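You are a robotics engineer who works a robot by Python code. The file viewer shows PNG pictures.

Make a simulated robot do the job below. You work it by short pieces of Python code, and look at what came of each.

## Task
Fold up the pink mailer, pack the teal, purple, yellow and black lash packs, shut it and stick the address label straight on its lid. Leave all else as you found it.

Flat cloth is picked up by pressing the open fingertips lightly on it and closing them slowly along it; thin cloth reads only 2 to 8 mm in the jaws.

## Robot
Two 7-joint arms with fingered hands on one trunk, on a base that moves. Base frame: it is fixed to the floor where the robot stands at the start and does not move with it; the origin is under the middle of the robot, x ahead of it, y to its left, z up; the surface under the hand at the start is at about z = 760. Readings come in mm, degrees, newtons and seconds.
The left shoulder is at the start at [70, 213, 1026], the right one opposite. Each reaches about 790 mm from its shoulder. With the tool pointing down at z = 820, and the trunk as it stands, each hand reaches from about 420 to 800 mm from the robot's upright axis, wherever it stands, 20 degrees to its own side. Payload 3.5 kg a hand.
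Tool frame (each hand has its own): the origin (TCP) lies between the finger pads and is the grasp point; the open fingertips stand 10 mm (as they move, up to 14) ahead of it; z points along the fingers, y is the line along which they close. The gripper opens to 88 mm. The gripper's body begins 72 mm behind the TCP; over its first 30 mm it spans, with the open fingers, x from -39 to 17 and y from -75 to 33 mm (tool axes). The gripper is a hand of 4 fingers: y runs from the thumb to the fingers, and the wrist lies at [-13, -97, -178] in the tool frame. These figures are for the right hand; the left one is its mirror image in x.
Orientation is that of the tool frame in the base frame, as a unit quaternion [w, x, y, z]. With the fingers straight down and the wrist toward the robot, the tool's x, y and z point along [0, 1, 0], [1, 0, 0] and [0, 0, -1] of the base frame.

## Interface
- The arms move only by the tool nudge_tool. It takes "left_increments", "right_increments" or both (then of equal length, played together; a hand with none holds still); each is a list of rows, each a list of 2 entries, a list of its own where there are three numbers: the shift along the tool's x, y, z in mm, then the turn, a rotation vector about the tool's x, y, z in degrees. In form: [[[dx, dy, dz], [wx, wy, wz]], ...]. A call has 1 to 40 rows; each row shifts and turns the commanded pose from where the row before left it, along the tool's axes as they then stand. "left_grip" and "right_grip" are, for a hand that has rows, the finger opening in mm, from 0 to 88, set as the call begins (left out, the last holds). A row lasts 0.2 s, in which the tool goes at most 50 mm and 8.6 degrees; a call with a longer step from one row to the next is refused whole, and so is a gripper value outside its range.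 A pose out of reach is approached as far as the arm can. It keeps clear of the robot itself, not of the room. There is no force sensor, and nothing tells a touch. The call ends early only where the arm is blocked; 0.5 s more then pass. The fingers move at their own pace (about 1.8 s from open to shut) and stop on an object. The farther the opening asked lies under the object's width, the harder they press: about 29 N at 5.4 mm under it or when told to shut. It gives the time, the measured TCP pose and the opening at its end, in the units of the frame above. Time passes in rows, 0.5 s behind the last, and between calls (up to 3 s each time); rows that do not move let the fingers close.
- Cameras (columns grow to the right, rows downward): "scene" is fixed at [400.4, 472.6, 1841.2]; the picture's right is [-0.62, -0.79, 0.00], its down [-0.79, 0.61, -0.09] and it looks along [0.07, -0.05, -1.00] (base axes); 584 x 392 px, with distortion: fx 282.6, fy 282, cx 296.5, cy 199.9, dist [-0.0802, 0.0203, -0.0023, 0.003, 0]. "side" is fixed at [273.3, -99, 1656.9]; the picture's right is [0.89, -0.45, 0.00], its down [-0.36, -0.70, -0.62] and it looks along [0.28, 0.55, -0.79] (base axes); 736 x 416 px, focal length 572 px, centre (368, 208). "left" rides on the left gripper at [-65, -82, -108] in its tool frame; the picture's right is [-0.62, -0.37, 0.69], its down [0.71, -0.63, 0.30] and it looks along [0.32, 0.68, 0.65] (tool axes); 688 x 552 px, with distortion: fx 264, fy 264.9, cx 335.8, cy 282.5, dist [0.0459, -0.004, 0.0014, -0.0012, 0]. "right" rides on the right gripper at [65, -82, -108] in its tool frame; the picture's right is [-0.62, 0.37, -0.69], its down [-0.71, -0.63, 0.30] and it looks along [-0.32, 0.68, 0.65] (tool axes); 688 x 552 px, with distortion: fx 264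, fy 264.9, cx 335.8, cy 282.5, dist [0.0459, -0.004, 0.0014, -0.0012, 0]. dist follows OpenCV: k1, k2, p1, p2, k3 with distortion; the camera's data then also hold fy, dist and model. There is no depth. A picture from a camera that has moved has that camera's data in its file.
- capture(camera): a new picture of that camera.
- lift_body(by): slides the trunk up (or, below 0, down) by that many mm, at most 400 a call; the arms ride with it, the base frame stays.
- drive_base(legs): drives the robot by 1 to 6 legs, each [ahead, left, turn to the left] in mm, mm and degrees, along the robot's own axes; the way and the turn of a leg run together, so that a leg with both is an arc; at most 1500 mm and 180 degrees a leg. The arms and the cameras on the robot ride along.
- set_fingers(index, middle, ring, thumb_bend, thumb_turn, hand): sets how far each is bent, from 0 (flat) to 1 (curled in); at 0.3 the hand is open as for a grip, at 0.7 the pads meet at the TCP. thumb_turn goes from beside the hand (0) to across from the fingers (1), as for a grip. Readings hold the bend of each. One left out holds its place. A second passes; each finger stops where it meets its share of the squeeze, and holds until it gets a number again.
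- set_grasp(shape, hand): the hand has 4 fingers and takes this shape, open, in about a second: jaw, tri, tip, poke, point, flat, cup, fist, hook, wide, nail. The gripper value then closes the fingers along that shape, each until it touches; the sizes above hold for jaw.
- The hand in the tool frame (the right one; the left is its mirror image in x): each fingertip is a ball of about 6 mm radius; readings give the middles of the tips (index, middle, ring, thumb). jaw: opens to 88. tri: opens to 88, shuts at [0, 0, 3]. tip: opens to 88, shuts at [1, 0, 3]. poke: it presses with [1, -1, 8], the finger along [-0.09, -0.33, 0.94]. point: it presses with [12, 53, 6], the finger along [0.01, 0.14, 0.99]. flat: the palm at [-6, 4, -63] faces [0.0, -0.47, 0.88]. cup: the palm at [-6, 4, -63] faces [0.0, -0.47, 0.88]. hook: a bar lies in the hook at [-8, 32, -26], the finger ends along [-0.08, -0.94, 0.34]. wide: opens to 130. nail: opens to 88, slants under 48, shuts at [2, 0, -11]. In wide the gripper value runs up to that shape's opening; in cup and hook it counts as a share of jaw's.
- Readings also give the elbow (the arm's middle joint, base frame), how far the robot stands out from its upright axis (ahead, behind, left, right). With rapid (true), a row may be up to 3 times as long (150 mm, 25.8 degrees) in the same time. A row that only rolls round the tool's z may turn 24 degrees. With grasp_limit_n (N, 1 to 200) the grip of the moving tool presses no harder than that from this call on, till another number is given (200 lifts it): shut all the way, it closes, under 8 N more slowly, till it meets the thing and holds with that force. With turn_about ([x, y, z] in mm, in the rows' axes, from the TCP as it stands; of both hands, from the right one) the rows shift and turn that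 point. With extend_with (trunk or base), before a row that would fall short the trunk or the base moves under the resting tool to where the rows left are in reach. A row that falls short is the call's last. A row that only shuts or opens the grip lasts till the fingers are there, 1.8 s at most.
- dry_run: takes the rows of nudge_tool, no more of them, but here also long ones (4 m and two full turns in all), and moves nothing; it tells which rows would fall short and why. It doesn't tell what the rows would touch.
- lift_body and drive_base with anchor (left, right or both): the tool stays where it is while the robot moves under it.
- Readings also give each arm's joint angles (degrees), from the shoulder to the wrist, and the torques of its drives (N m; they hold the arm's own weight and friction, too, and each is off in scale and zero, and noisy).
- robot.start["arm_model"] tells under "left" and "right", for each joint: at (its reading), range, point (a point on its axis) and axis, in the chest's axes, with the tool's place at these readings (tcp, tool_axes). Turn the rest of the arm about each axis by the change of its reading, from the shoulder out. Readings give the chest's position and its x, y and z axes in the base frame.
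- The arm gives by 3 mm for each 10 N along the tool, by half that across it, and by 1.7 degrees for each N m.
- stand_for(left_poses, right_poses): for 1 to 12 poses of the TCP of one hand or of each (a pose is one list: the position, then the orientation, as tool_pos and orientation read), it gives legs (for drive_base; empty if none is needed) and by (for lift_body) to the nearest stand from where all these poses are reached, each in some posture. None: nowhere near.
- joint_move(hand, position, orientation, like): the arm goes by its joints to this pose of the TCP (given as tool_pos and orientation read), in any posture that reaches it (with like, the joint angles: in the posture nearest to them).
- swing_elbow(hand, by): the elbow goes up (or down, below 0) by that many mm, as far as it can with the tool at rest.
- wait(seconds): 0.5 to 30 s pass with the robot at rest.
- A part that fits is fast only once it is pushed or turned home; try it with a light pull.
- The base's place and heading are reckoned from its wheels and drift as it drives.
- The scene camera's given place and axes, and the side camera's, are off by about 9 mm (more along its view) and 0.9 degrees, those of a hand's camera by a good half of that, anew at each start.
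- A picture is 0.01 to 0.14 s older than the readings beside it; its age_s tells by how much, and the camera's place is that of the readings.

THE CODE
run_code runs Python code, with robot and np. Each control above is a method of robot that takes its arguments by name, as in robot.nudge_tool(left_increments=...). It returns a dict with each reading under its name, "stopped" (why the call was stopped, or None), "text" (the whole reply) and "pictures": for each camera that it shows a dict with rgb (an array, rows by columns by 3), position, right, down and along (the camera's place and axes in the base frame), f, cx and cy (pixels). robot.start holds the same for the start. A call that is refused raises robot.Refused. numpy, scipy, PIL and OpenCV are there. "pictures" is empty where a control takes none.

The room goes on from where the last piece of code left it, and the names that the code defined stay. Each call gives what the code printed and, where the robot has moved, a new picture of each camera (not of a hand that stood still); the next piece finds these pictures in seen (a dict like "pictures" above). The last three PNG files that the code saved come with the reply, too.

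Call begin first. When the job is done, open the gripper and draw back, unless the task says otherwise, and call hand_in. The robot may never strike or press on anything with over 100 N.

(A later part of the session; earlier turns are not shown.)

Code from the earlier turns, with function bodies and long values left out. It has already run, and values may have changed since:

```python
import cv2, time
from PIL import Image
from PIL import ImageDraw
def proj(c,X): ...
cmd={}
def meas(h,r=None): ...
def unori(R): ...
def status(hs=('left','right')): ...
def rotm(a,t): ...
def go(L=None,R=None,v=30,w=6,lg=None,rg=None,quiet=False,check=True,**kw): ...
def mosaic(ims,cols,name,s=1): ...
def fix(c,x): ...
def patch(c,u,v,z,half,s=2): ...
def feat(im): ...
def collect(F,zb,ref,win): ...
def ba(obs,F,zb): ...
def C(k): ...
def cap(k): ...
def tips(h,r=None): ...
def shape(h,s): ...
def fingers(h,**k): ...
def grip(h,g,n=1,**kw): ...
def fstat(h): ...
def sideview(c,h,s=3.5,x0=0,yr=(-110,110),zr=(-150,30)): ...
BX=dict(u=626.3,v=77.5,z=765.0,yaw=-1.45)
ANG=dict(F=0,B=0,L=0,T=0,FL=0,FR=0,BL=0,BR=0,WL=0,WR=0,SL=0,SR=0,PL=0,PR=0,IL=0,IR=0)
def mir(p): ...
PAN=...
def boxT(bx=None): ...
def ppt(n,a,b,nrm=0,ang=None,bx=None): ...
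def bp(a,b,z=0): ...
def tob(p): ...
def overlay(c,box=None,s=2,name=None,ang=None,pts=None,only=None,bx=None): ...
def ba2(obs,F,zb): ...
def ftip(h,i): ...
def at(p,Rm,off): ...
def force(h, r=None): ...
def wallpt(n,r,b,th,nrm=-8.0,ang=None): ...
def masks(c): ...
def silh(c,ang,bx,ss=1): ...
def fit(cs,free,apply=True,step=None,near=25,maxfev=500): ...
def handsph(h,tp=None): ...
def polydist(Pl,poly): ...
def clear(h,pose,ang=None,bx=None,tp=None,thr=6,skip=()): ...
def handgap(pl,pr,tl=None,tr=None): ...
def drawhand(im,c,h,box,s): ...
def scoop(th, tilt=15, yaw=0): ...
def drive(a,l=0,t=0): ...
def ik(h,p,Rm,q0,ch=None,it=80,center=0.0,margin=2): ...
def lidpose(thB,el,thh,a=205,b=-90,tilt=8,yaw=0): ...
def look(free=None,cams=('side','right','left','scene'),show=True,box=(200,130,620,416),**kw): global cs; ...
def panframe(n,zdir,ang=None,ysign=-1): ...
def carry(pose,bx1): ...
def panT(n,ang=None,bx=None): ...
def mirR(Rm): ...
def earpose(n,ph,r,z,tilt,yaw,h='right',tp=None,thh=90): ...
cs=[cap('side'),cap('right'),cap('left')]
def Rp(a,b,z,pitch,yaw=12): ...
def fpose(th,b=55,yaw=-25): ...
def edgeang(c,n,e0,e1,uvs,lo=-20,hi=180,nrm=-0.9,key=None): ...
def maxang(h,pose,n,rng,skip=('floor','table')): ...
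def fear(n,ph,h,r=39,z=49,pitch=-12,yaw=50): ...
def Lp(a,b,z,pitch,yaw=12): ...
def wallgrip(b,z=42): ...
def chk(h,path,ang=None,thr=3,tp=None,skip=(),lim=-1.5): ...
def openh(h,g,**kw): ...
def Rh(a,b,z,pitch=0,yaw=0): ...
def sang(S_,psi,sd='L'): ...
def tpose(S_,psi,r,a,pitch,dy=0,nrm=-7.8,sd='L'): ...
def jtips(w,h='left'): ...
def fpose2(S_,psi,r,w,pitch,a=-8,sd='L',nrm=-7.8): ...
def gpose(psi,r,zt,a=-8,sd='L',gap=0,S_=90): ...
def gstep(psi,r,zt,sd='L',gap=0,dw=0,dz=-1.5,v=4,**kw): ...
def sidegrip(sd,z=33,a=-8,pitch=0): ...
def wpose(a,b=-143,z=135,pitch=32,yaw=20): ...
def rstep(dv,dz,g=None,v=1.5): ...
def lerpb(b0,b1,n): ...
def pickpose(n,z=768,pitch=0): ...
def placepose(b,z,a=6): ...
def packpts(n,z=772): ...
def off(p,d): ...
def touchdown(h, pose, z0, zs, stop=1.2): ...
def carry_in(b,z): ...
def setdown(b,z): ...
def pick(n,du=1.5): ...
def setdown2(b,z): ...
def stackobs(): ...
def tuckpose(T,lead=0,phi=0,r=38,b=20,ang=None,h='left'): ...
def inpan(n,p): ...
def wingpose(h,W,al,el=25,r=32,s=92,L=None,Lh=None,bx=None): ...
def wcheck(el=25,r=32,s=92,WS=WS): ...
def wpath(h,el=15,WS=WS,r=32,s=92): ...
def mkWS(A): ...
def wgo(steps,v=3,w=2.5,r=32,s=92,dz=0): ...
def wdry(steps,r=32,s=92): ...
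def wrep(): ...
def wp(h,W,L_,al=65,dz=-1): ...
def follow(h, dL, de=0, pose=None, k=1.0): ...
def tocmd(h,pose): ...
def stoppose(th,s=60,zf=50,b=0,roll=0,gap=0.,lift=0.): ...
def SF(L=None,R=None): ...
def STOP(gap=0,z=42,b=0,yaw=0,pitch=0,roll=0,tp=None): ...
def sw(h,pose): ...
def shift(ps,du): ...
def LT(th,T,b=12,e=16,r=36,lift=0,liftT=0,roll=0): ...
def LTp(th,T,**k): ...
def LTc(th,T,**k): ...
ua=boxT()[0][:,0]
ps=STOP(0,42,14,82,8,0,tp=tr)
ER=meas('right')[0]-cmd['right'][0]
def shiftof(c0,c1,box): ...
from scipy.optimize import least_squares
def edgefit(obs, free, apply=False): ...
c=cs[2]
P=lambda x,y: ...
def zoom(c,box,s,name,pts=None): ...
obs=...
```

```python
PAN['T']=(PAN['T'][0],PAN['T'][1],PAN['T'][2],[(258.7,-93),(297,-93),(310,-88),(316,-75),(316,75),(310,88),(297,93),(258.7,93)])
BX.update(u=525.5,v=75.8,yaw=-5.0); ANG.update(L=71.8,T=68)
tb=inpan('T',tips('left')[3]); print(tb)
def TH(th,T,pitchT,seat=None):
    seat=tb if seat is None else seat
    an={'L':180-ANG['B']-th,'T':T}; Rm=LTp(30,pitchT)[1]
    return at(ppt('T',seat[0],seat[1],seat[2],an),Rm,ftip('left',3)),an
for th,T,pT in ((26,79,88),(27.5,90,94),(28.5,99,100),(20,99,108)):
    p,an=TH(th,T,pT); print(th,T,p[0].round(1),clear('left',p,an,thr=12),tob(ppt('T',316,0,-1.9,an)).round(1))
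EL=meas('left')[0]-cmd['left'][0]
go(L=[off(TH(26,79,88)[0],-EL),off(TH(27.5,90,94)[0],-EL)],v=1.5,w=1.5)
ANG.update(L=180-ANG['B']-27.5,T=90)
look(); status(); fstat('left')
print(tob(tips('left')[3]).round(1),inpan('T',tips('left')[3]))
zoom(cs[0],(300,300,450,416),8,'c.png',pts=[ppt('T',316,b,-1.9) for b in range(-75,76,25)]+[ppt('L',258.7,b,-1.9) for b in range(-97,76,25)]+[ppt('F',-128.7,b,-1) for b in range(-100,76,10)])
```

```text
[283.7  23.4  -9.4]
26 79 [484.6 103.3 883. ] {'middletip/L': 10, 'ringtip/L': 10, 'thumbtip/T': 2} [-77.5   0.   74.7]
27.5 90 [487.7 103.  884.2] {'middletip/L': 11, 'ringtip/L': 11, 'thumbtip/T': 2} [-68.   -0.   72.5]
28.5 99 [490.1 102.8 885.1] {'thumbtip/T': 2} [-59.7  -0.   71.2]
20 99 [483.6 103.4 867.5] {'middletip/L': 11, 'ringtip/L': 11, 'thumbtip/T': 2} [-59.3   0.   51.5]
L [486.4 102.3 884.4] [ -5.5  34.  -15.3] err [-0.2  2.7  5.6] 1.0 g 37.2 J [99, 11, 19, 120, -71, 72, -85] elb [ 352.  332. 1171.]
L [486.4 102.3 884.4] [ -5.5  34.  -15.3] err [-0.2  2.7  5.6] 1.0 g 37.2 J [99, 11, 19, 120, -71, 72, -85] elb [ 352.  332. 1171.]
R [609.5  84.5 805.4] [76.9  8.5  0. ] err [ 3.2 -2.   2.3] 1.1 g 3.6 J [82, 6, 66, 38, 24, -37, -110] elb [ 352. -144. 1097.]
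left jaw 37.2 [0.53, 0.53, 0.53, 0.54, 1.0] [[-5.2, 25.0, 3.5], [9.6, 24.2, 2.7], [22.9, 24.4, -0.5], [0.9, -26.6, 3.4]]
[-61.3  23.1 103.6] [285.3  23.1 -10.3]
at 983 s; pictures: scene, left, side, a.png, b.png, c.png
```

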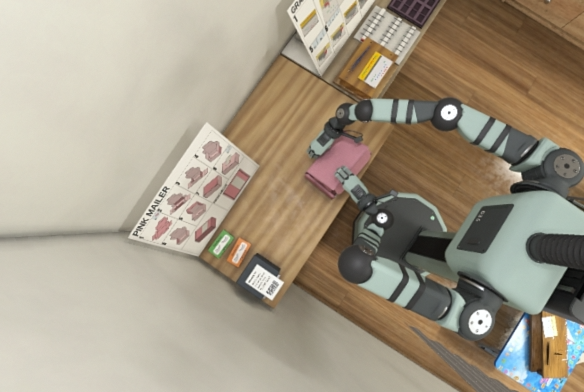

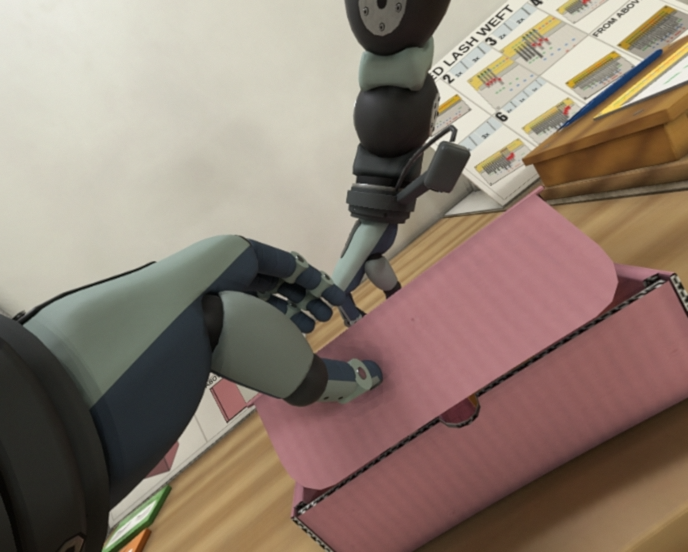

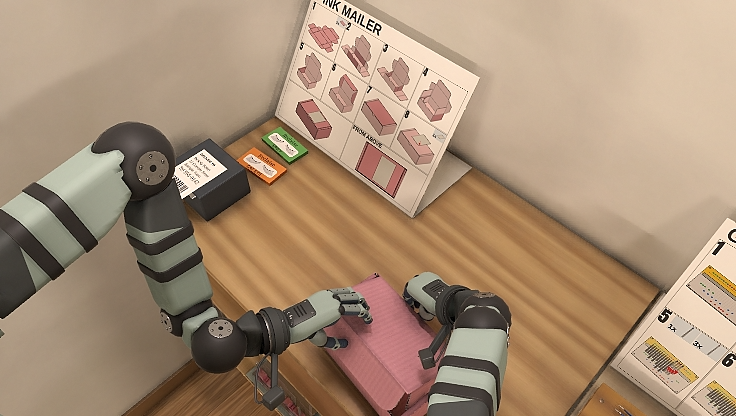

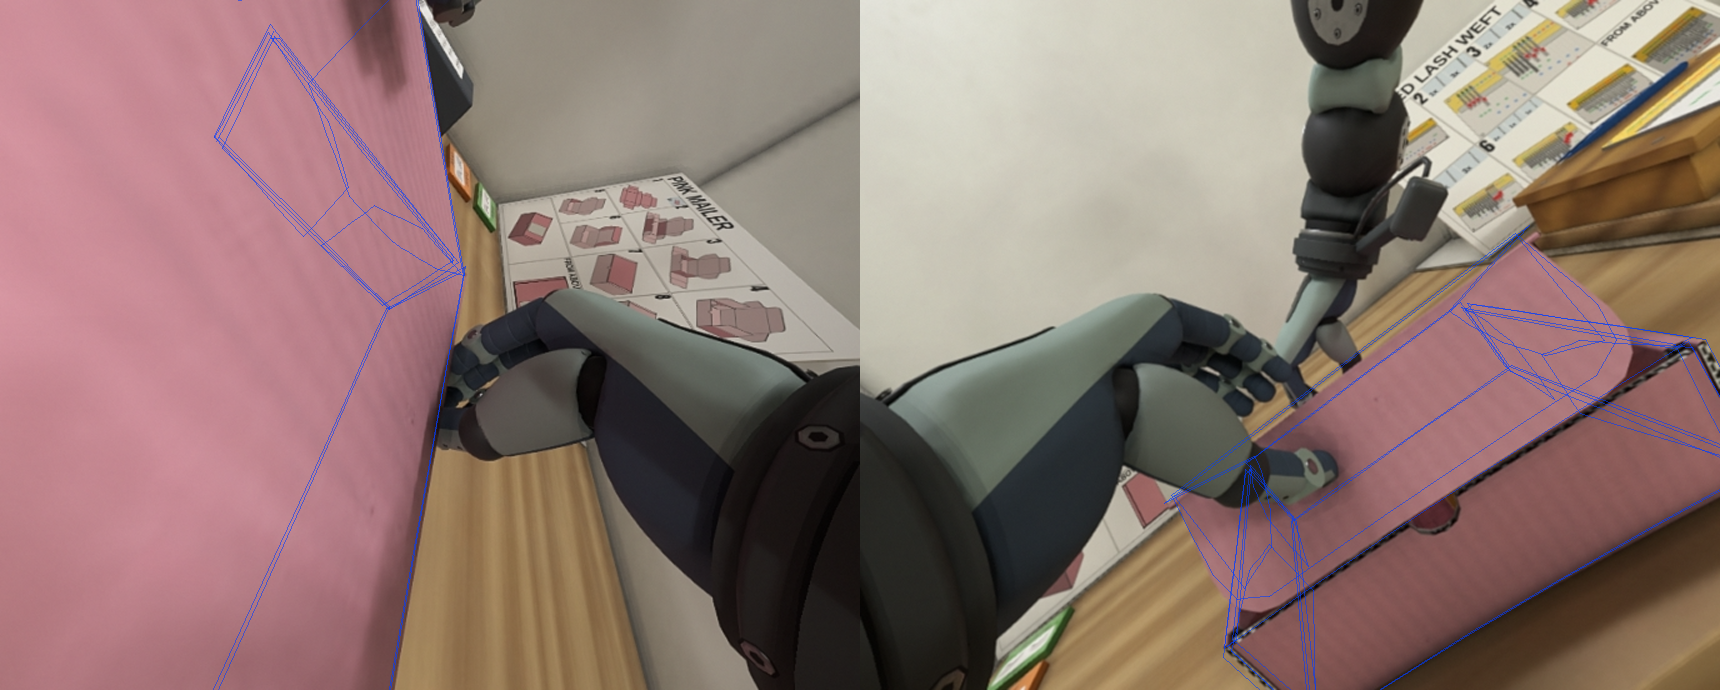

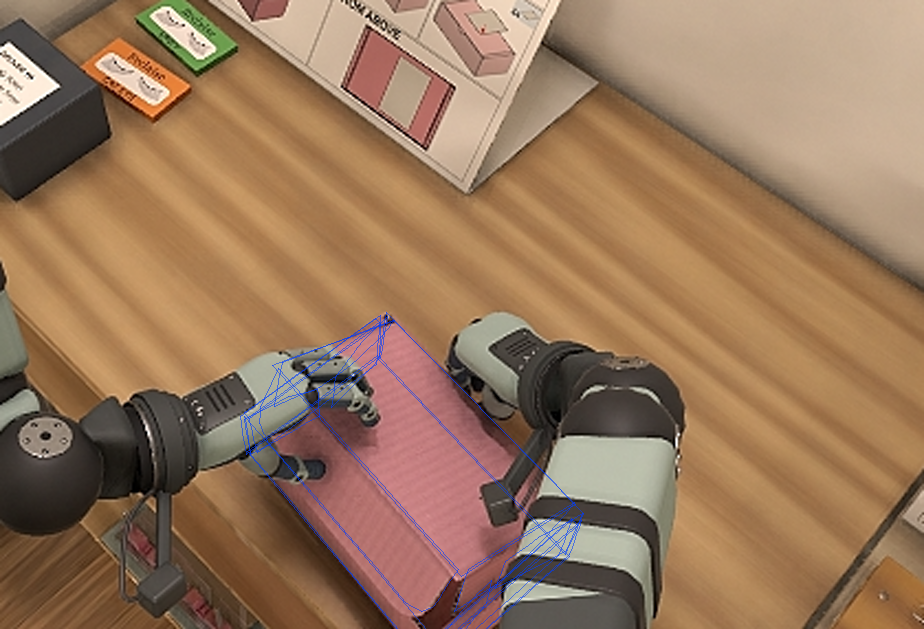

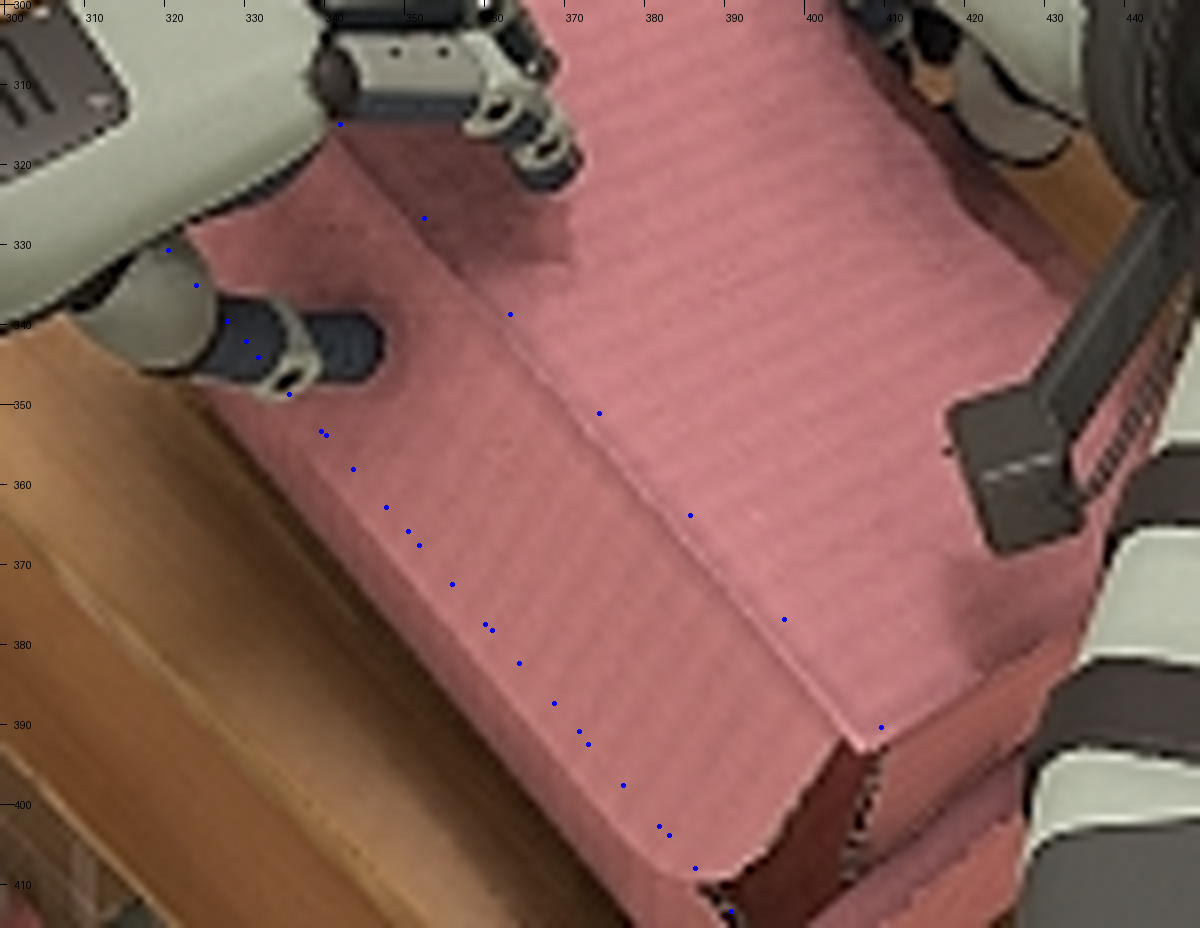

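```python
zoom(cs[2],(230,170,688,552),3,'c.png')
c=cs[0]; Ps=lambda x,y:np.array([300+(x+.5)/8-.5,300+(y+.5)/8-.5]); cl=cs[2]; A=np.array
obs=[(c,'T',(316,-90),(316,90),-1.9,Ps(*p)) for p in ((310,465),(480,680),(620,835))]
obs+=[(c,'L',(258.7,-99),None,-1.5,Ps(865,748))]
obs+=[(cl,'T',(316,-90),(316,90),-1.9,A(p)) for p in ((450,408),(540,352),(330,485))]
obs+=[(cl,'T',(261,-93),None,-1.9,A((536,195))),(cl,'T',(261,93),None,-1.9,A((253,402)))]
edgefit(obs,['L','T'])
print(force('left'))
```

```text
{'L': 70.0, 'T': 82.4} [ 0.4 -0.8  0.   1.9  0.2 -0.6 -3.2  4.2 -0.7 -2.8 -1.3  4.4]
theta 26.0 tip [-72.5  -0.   76. ]
[17.96  0.65  2.17 -1.29 -0.85  0.2   0.02]
at 983 s; pictures: c.png
```

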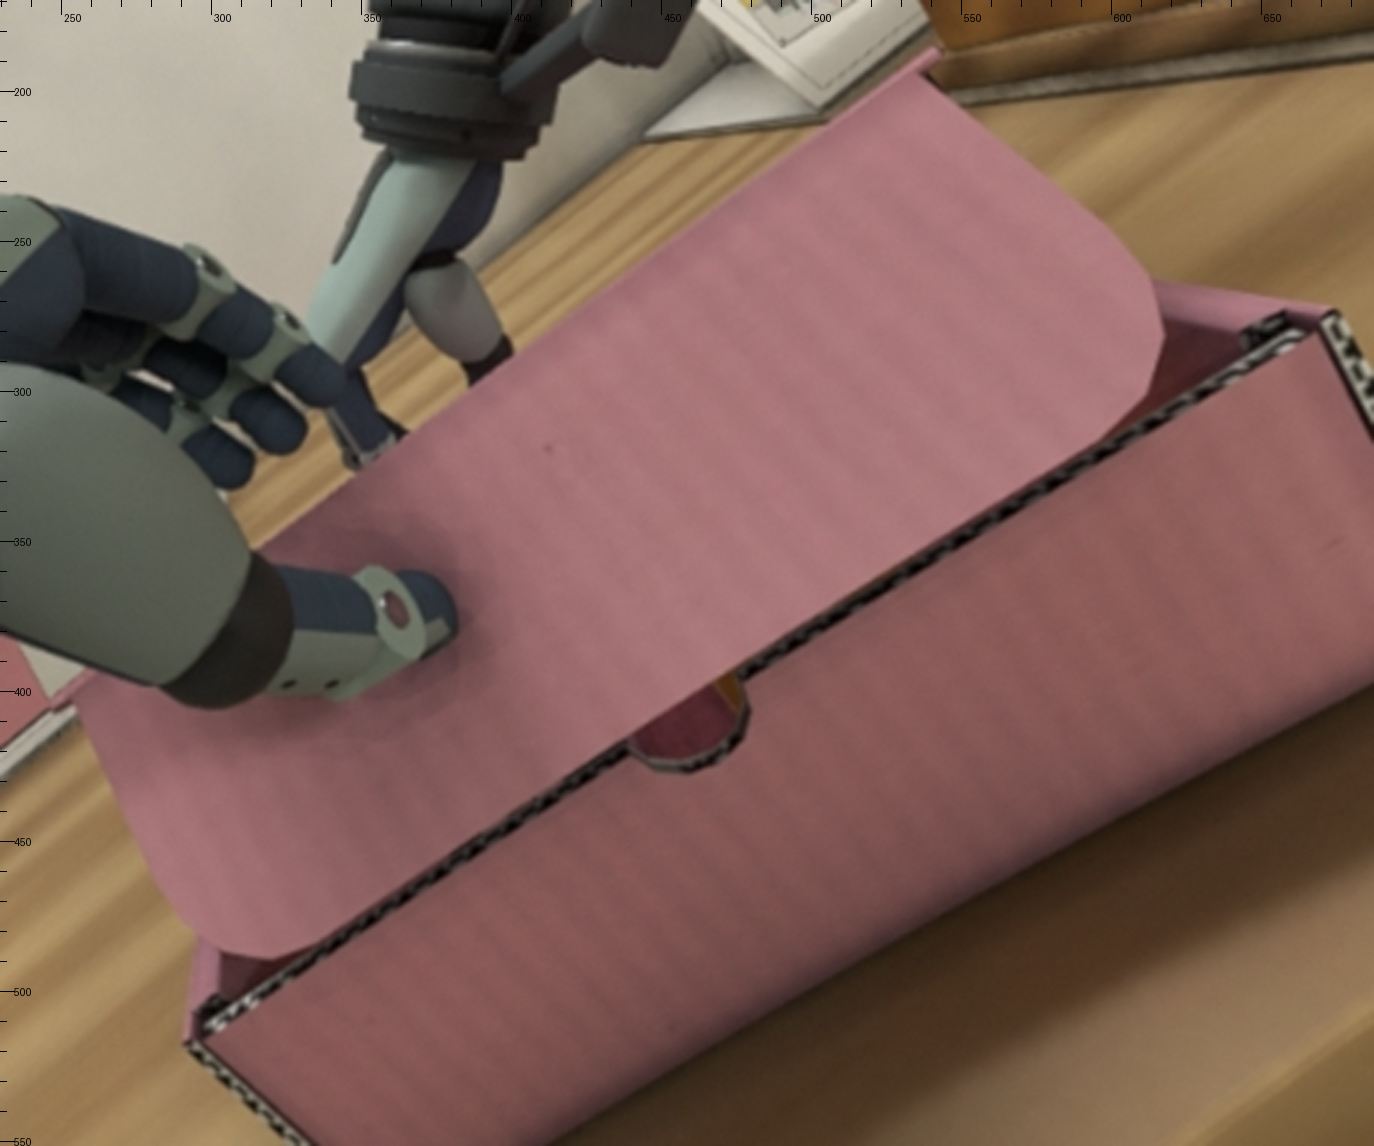

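```python
ANG.update(L=70,T=82.4)
tb=inpan('T',tips('left')[3]); print(tb)
for th,T,pT in ((27.5,92,97),(28,97,99)):
    p,an=TH(th,T,pT); print(th,T,p[0].round(1),clear('left',p,an,thr=12),tob(ppt('T',316,0,-1.9,an)).round(1))
EL=meas('left')[0]-cmd['left'][0]
go(L=[off(TH(27.5,92,97)[0],-EL),off(TH(28,97,99)[0],-EL)],v=1.2,w=1.5)
ANG.update(L=180-ANG['B']-28,T=97)
look(); status(); fstat('left')
print(tob(tips('left')[3]).round(1),inpan('T',tips('left')[3]))
zoom(cs[0],(300,300,450,416),8,'b.png',pts=[ppt('T',316,b,-1.9) for b in range(-75,76,25)]+[ppt('L',258.7,b,-1.9) for b in range(-97,76,25)]+[ppt('F',-128.7,b,-1) for b in range(-100,76,10)])
zoom(cs[2],(230,170,688,552),3,'c.png')
```

```text
[282.8  23.1  -7.8]
27.5 92 [489.5 102.1 885.9] {'thumbtip/T': 0} [-66.2  -0.   71.6]
28 97 [491.1 102.  886.1] {'thumbtip/T': 0} [-61.6   0.   70.7]
L [491.4 103.5 885.8] [ -5.1  38.  -15.3] err [0.2 4.2 5.2] 0.6 g 37.5 J [85, 19, 31, 117, -86, 65, -115] elb [ 341.  364. 1105.]
L [491.4 103.5 885.8] [ -5.1  38.  -15.3] err [0.2 4.2 5.2] 0.6 g 37.5 J [85, 19, 31, 117, -86, 65, -115] elb [ 341.  364. 1105.]
R [612.2  83.  804.8] [76.9  8.6  0.1] err [ 5.9 -3.5  1.7] 1.2 g 4.0 J [80, 5, 70, 36, 28, -37, -114] elb [ 353. -138. 1096.]
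left jaw 37.5 [0.53, 0.53, 0.53, 0.52, 1.0] [[-5.2, 25.0, 3.5], [9.6, 24.2, 2.7], [22.9, 24.4, -0.5], [0.6, -25.4, 3.3]]
[-54.3  24.4 104.5] [281.8  24.4  -7.2]
at 984 s; pictures: scene, left, side, a.png, b.png, c.png
```

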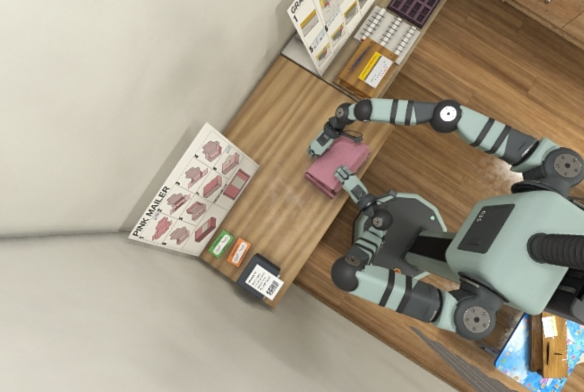

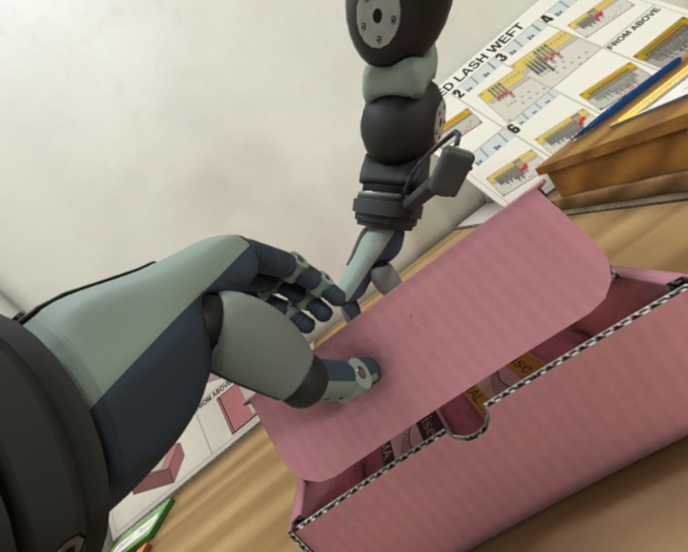

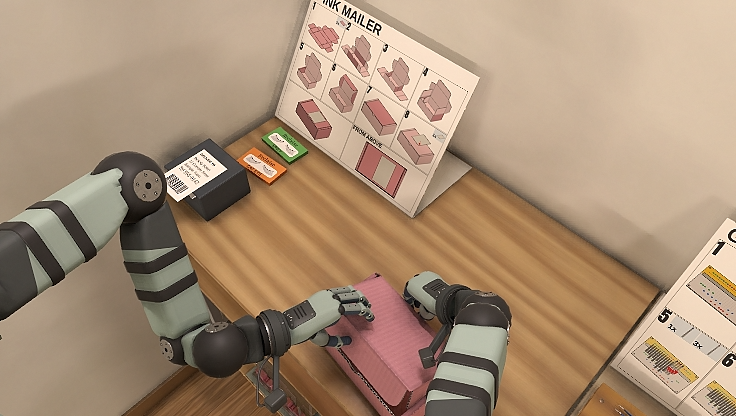

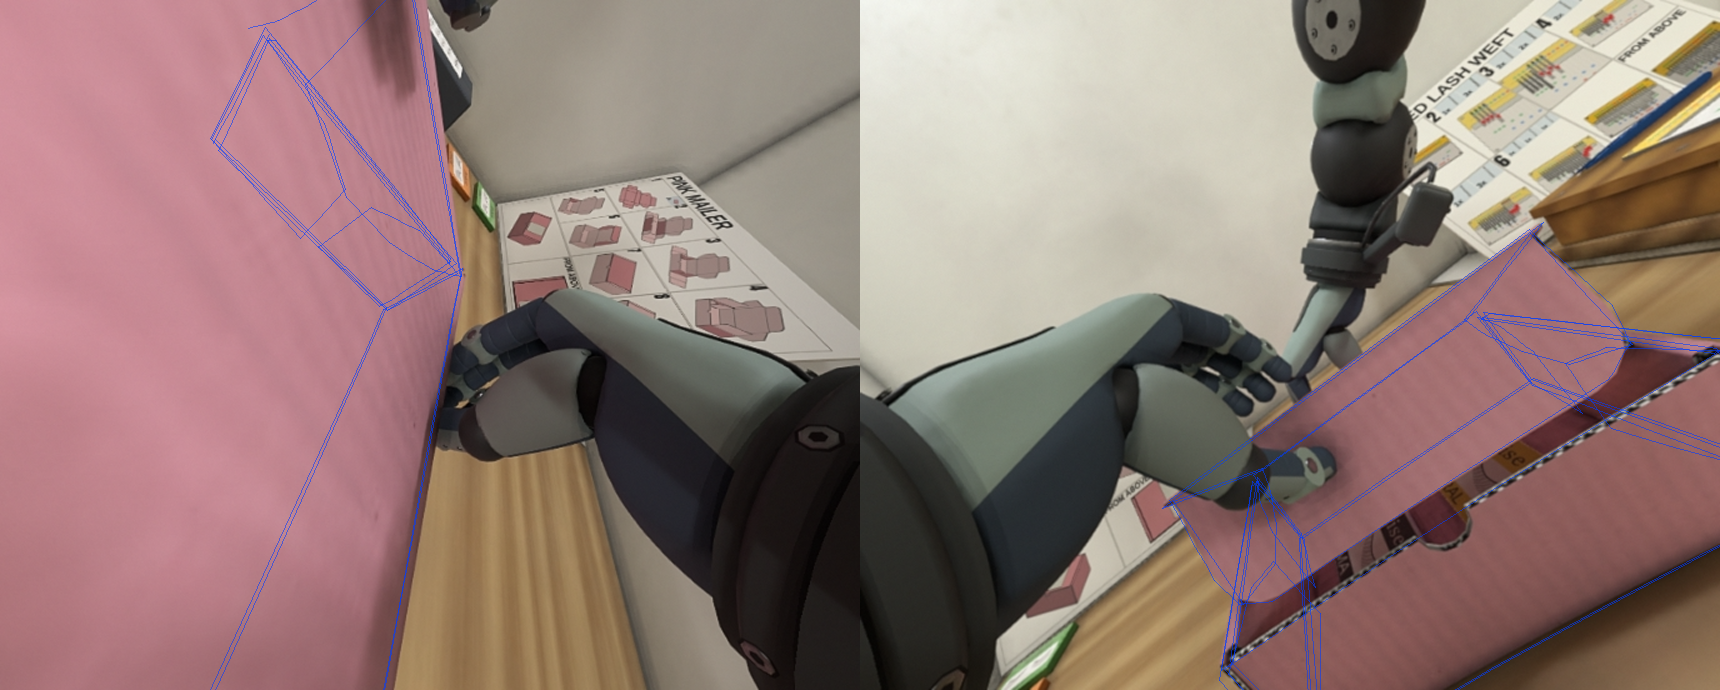

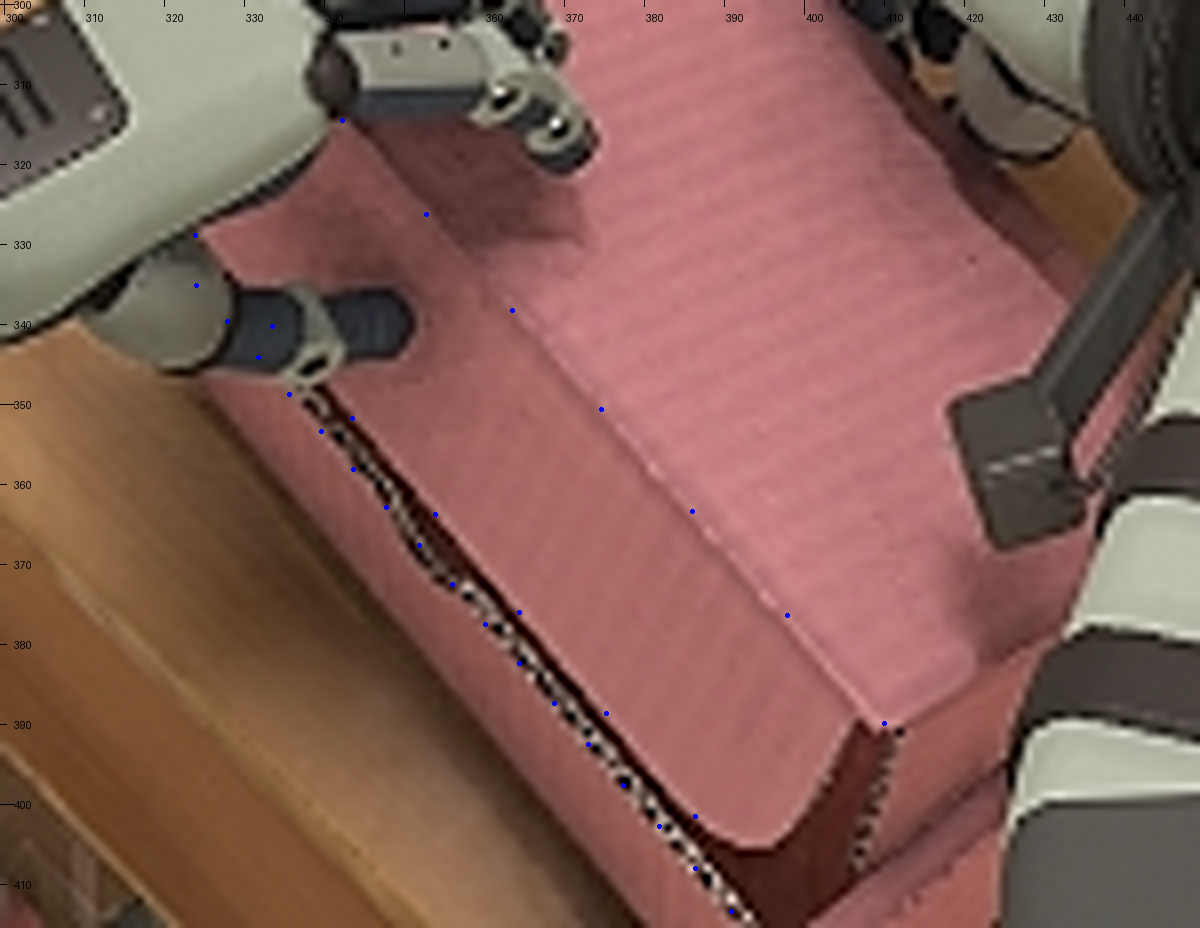

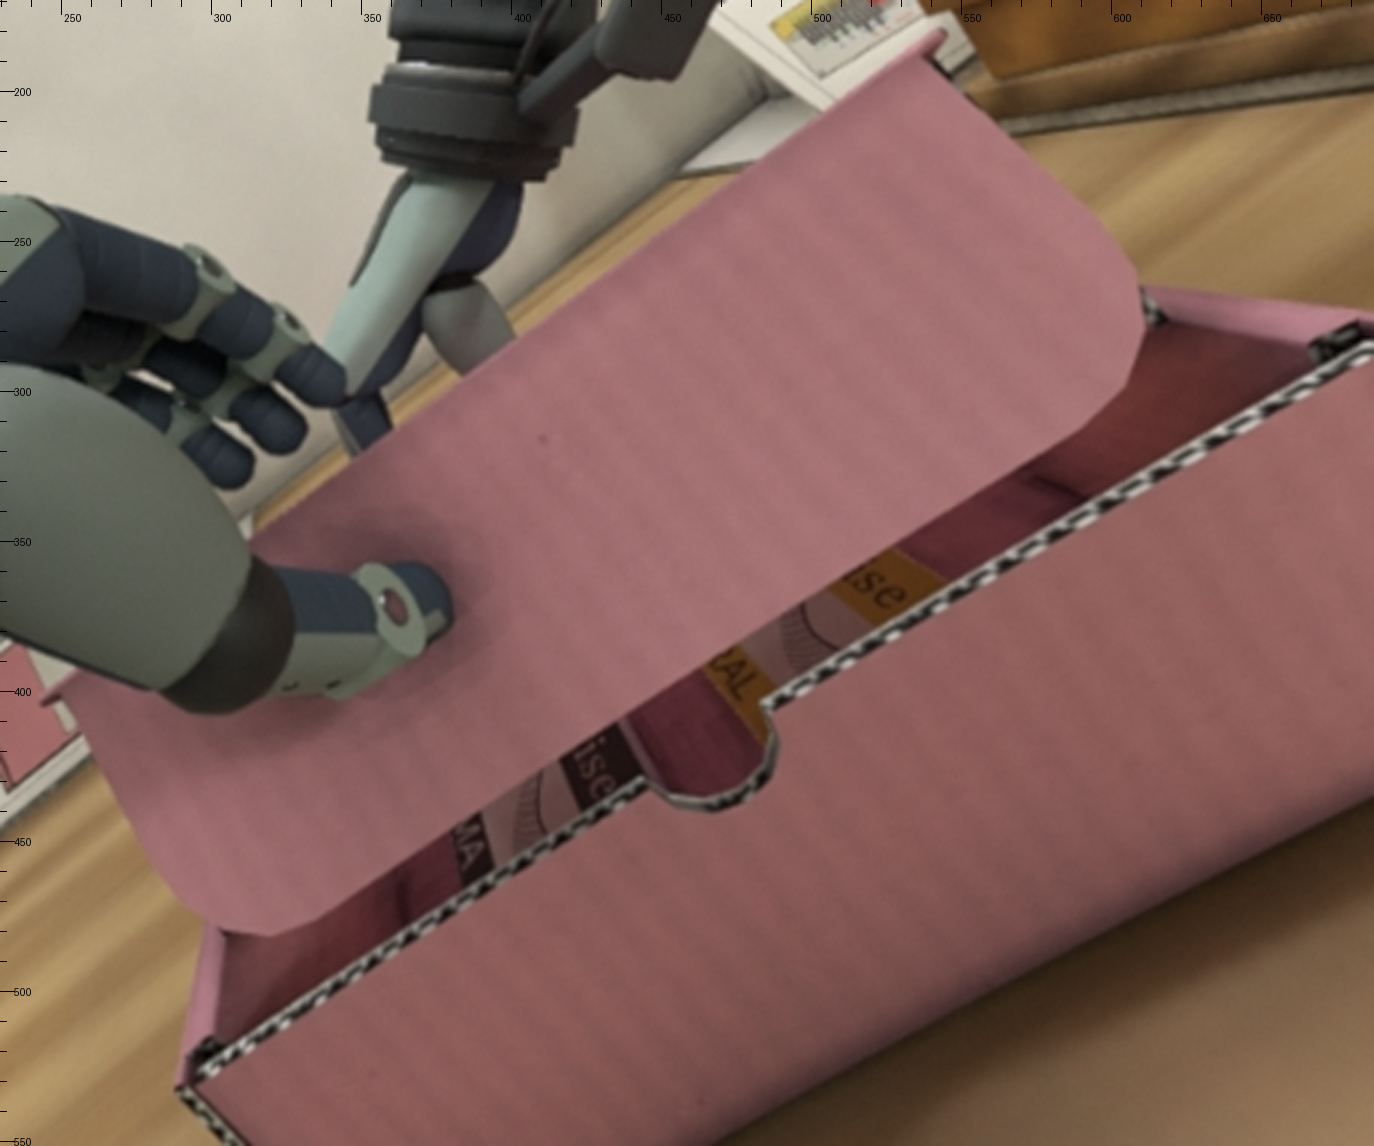

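```python
BX['u']+=1.2
tb=inpan('T',tips('left')[3]); print(tb)
Rk=cmd['left'][1]; Rmk=meas('left')[1]
def TH2(th,T):
    an={'L':180-ANG['B']-th,'T':T}
    tgt=ppt('T',tb[0],tb[1],tb[2],an); return off(cmd['left'],tgt-tips('left')[3]),an
tb=np.array([282.0,24.0,-7.6])
st=((27.5,100.5),(25,101),(22.5,101))
for th,T in st: print(TH2(th,T)[0][0].round(1),tob(ppt('T',316,0,-1.9,TH2(th,T)[1])).round(1))
go(L=[TH2(*s)[0] for s in st],v=1.2,w=1.5)
ANG.update(L=180-ANG['B']-22.5,T=101)
look(); status(); fstat('left')
print(tob(tips('left')[3]).round(1),inpan('T',tips('left')[3]))
zoom(cs[0],(300,300,450,416),8,'b.png',pts=[ppt('T',316,b,-1.9) for b in range(-75,76,25)]+[ppt('L',258.7,b,-1.9) for b in range(-97,76,25)]+[ppt('F',-128.7,b,-1) for b in range(-100,76,10)])
zoom(cs[2],(230,170,688,552),3,'c.png')
```

```text
[282.3  24.3  -8.3]
[492.9  98.9 878.6] [-58.4  -0.   68.4]
[491.5  99.  872.9] [-57.9  -0.   62.5]
[490.2  99.1 867.3] [-57.8  -0.   56.8]
L [489.3 102.5 871.9] [ -5.   38.1 -15.5] err [-0.9  3.3  4.6] 0.6 g 37.4 J [69, 30, 52, 116, -74, 56, -125] elb [ 304.  411. 1044.]
L [489.3 102.5 871.9] [ -5.   38.1 -15.5] err [-0.9  3.3  4.6] 0.6 g 37.4 J [69, 30, 52, 116, -74, 56, -125] elb [ 304.  411. 1044.]
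R [611.7  84.7 805.8] [77.   8.6  0.1] err [ 5.4 -1.7  2.7] 1.1 g 4.0 J [80, 5, 70, 36, 28, -37, -114] elb [ 352. -141. 1092.]
left jaw 37.4 [0.53, 0.53, 0.53, 0.54, 1.0] [[-5.2, 25.0, 3.5], [9.6, 24.2, 2.7], [22.9, 24.4, -0.5], [-0.2, -25.8, 2.4]]
[-58.5  22.5  91.2] [282.5  22.5  -9.5]
at 987 s; pictures: scene, left, side, a.png, b.png, c.png
```

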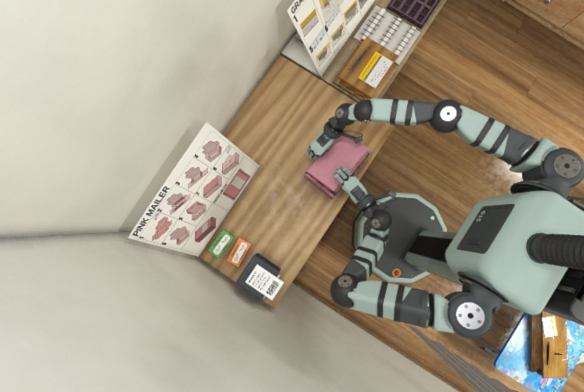

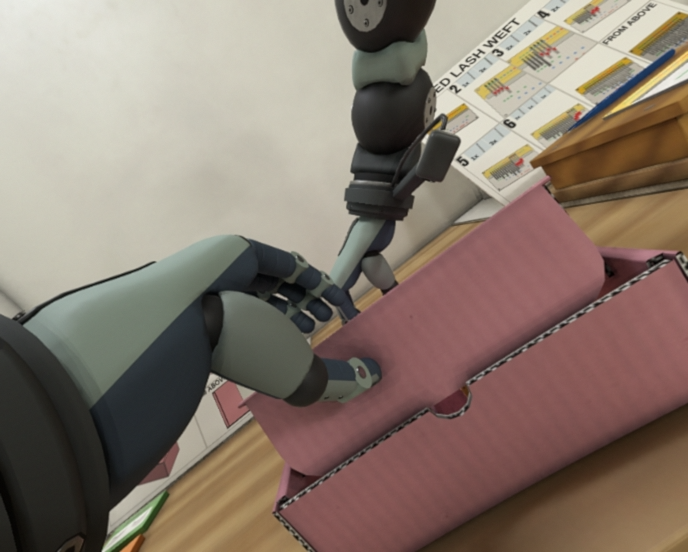

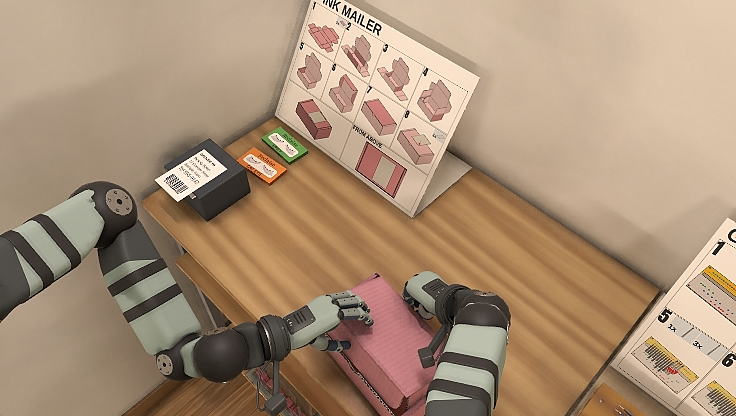

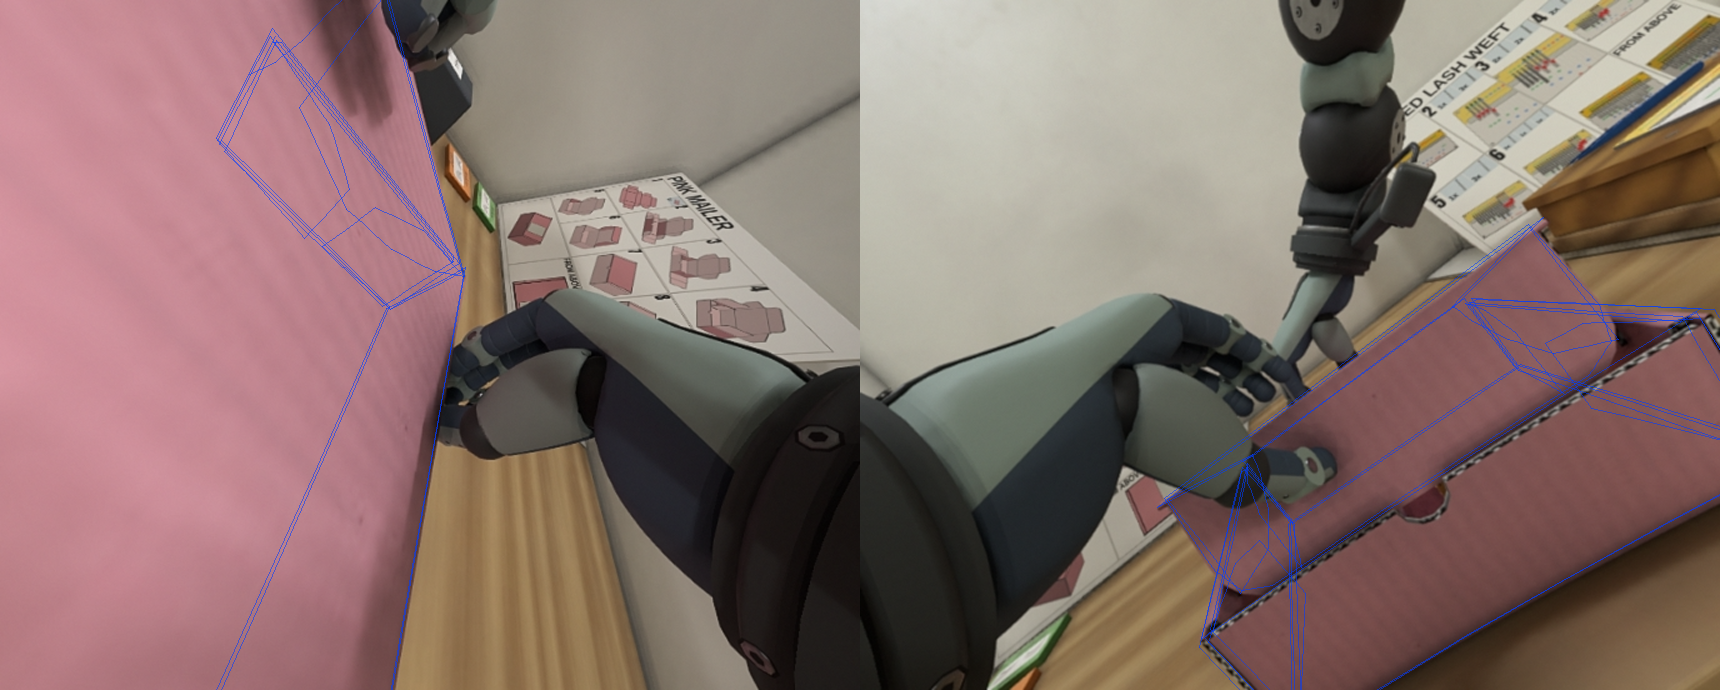

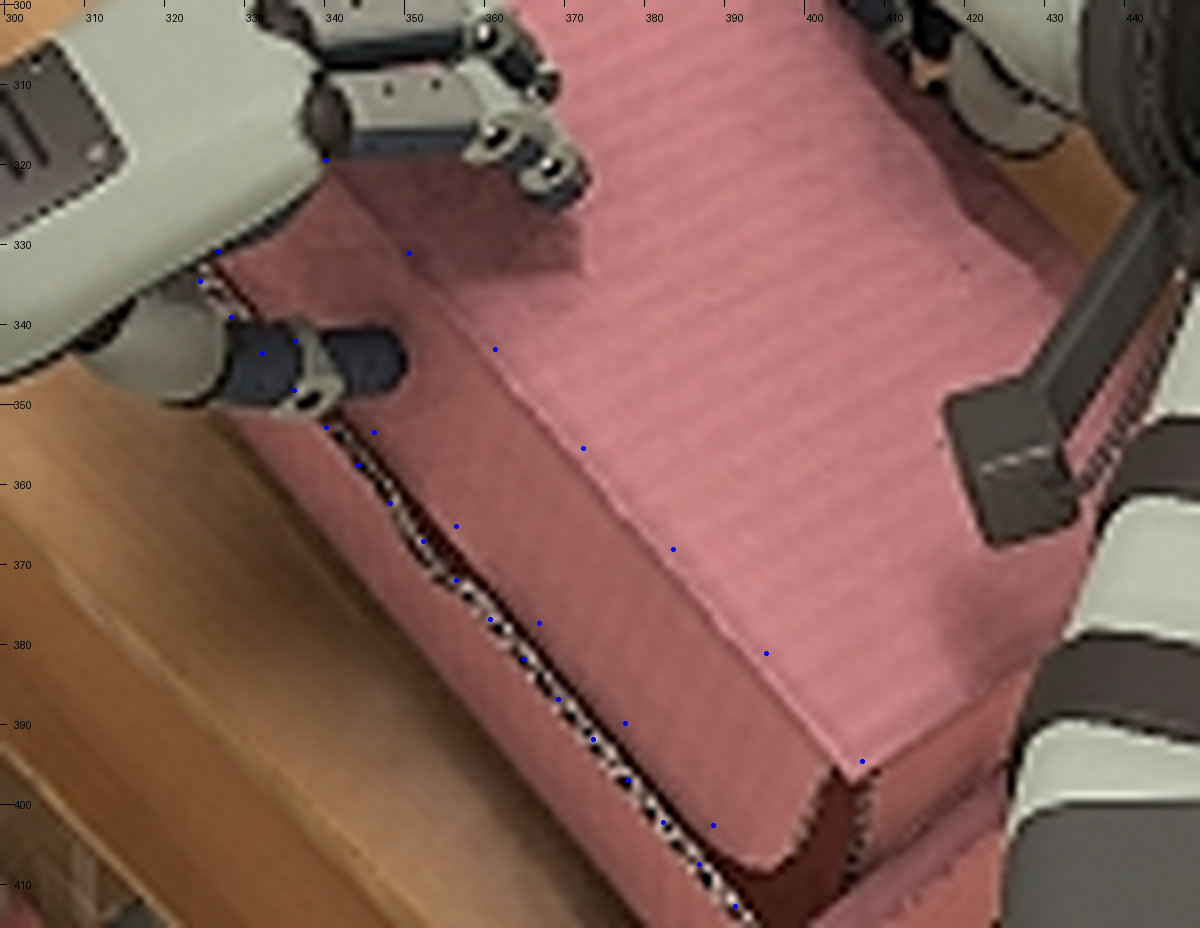

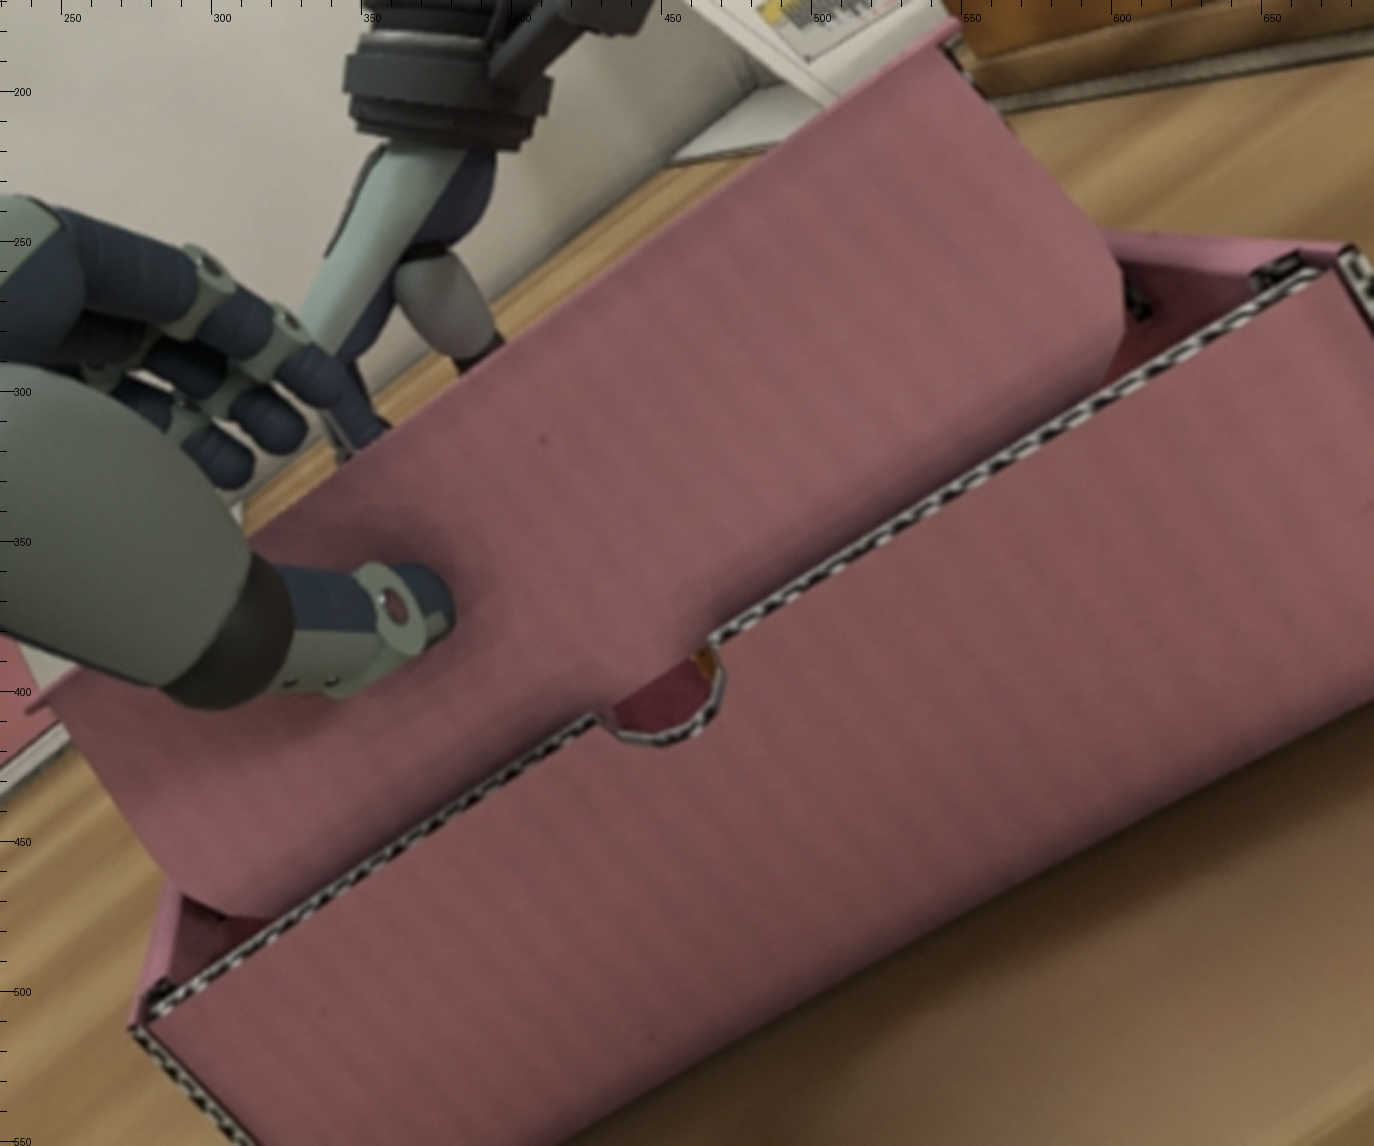

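```python
ANG.update(L=180-ANG['B']-21.8,T=98.5)
tb=inpan('T',tips('left')[3]); print(tb)
st=((19.5,98.5),(17,98))
for th,T in st:
    p,an=TH2(th,T); print(p[0].round(1),tob(ppt('T',316,0,-1.9,an)).round(1),clear('left',(p[0]+meas('left')[0]-cmd['left'][0],p[1]),an,thr=14))
go(L=[TH2(*s)[0] for s in st],v=1.5,w=1.5)
ANG.update(L=180-ANG['B']-17,T=98)
# hand over: turn about the thumb so that the fingers come down near the lid, and back the thumb off
q=tips('left')[3]; bl=boxT()[0][:,1]; ua=boxT()[0][:,0]
def turn(pose,q,deg,d): D=rotm(bl,np.radians(deg)); return (q+D@(pose[0]-q)+d,D@pose[1])
p1=turn(cmd['left'],q-(meas('left')[0]-cmd['left'][0]),10,-ua*5)
print(np.round(unori(p1[1])),clear('left',(p1[0]+meas('left')[0]-cmd['left'][0],p1[1]),thr=14))
go(L=[p1],v=1.5,w=2)
look(); status()
zoom(cs[0],(300,300,450,416),8,'b.png',pts=[ppt('L',258.7,b,-1.9) for b in range(-97,76,25)]+[ppt('F',-128.7,b,-1) for b in range(-100,76,10)])
```

```text
[281.2  22.5  -8.5]
[489.2  99.2 862. ] [-59.7  -0.   50.5] {'indextip/L': 13, 'middletip/L': 11, 'ringtip/L': 11, 'thumb/T': 14, 'thumbtip/T': 1}
[488.2  99.3 856.4] [-59.4  -0.   44.8] {'thumbtip/F': 12, 'indextip/L': 12, 'middletip/L': 9, 'ringtip/L': 9, 'thumb/T': 14, 'thumbtip/T': 1}
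L [487.8 102.1 861. ] [ -4.9  38.1 -15.6] err [-0.3  2.8  4.6] 0.6 g 37.4 J [68, 29, 52, 115, -75, 55, -126] elb [ 303.  407. 1035.]
[ -5.  28. -15.] {'thumbtip/F': 11, 'indextip/L': 5, 'index/L': 13, 'middletip/L': 2, 'middle/L': 11, 'ringtip/L': 2, 'ring/L': 11, 'thumbtip/T': 5}
L [487.  101.5 857.8] [ -5.1  28.2 -15.2] err [1.1 2.  5. ] 0.4 g 38.1 J [73, 36, 59, 119, -42, 62, -100] elb [ 298.  440. 1064.]
L [487.  101.5 857.8] [ -5.1  28.2 -15.2] err [1.1 2.  5. ] 0.4 g 38.1 J [73, 36, 59, 119, -42, 62, -100] elb [ 298.  440. 1064.]
R [610.3  84.6 804.9] [77.1  8.6  0.1] err [ 4.  -1.8  1.8] 1.0 g 3.9 J [80, 5, 70, 37, 28, -37, -114] elb [ 351. -144. 1095.]
at 991 s; pictures: scene, left, side, a.png, b.png
```

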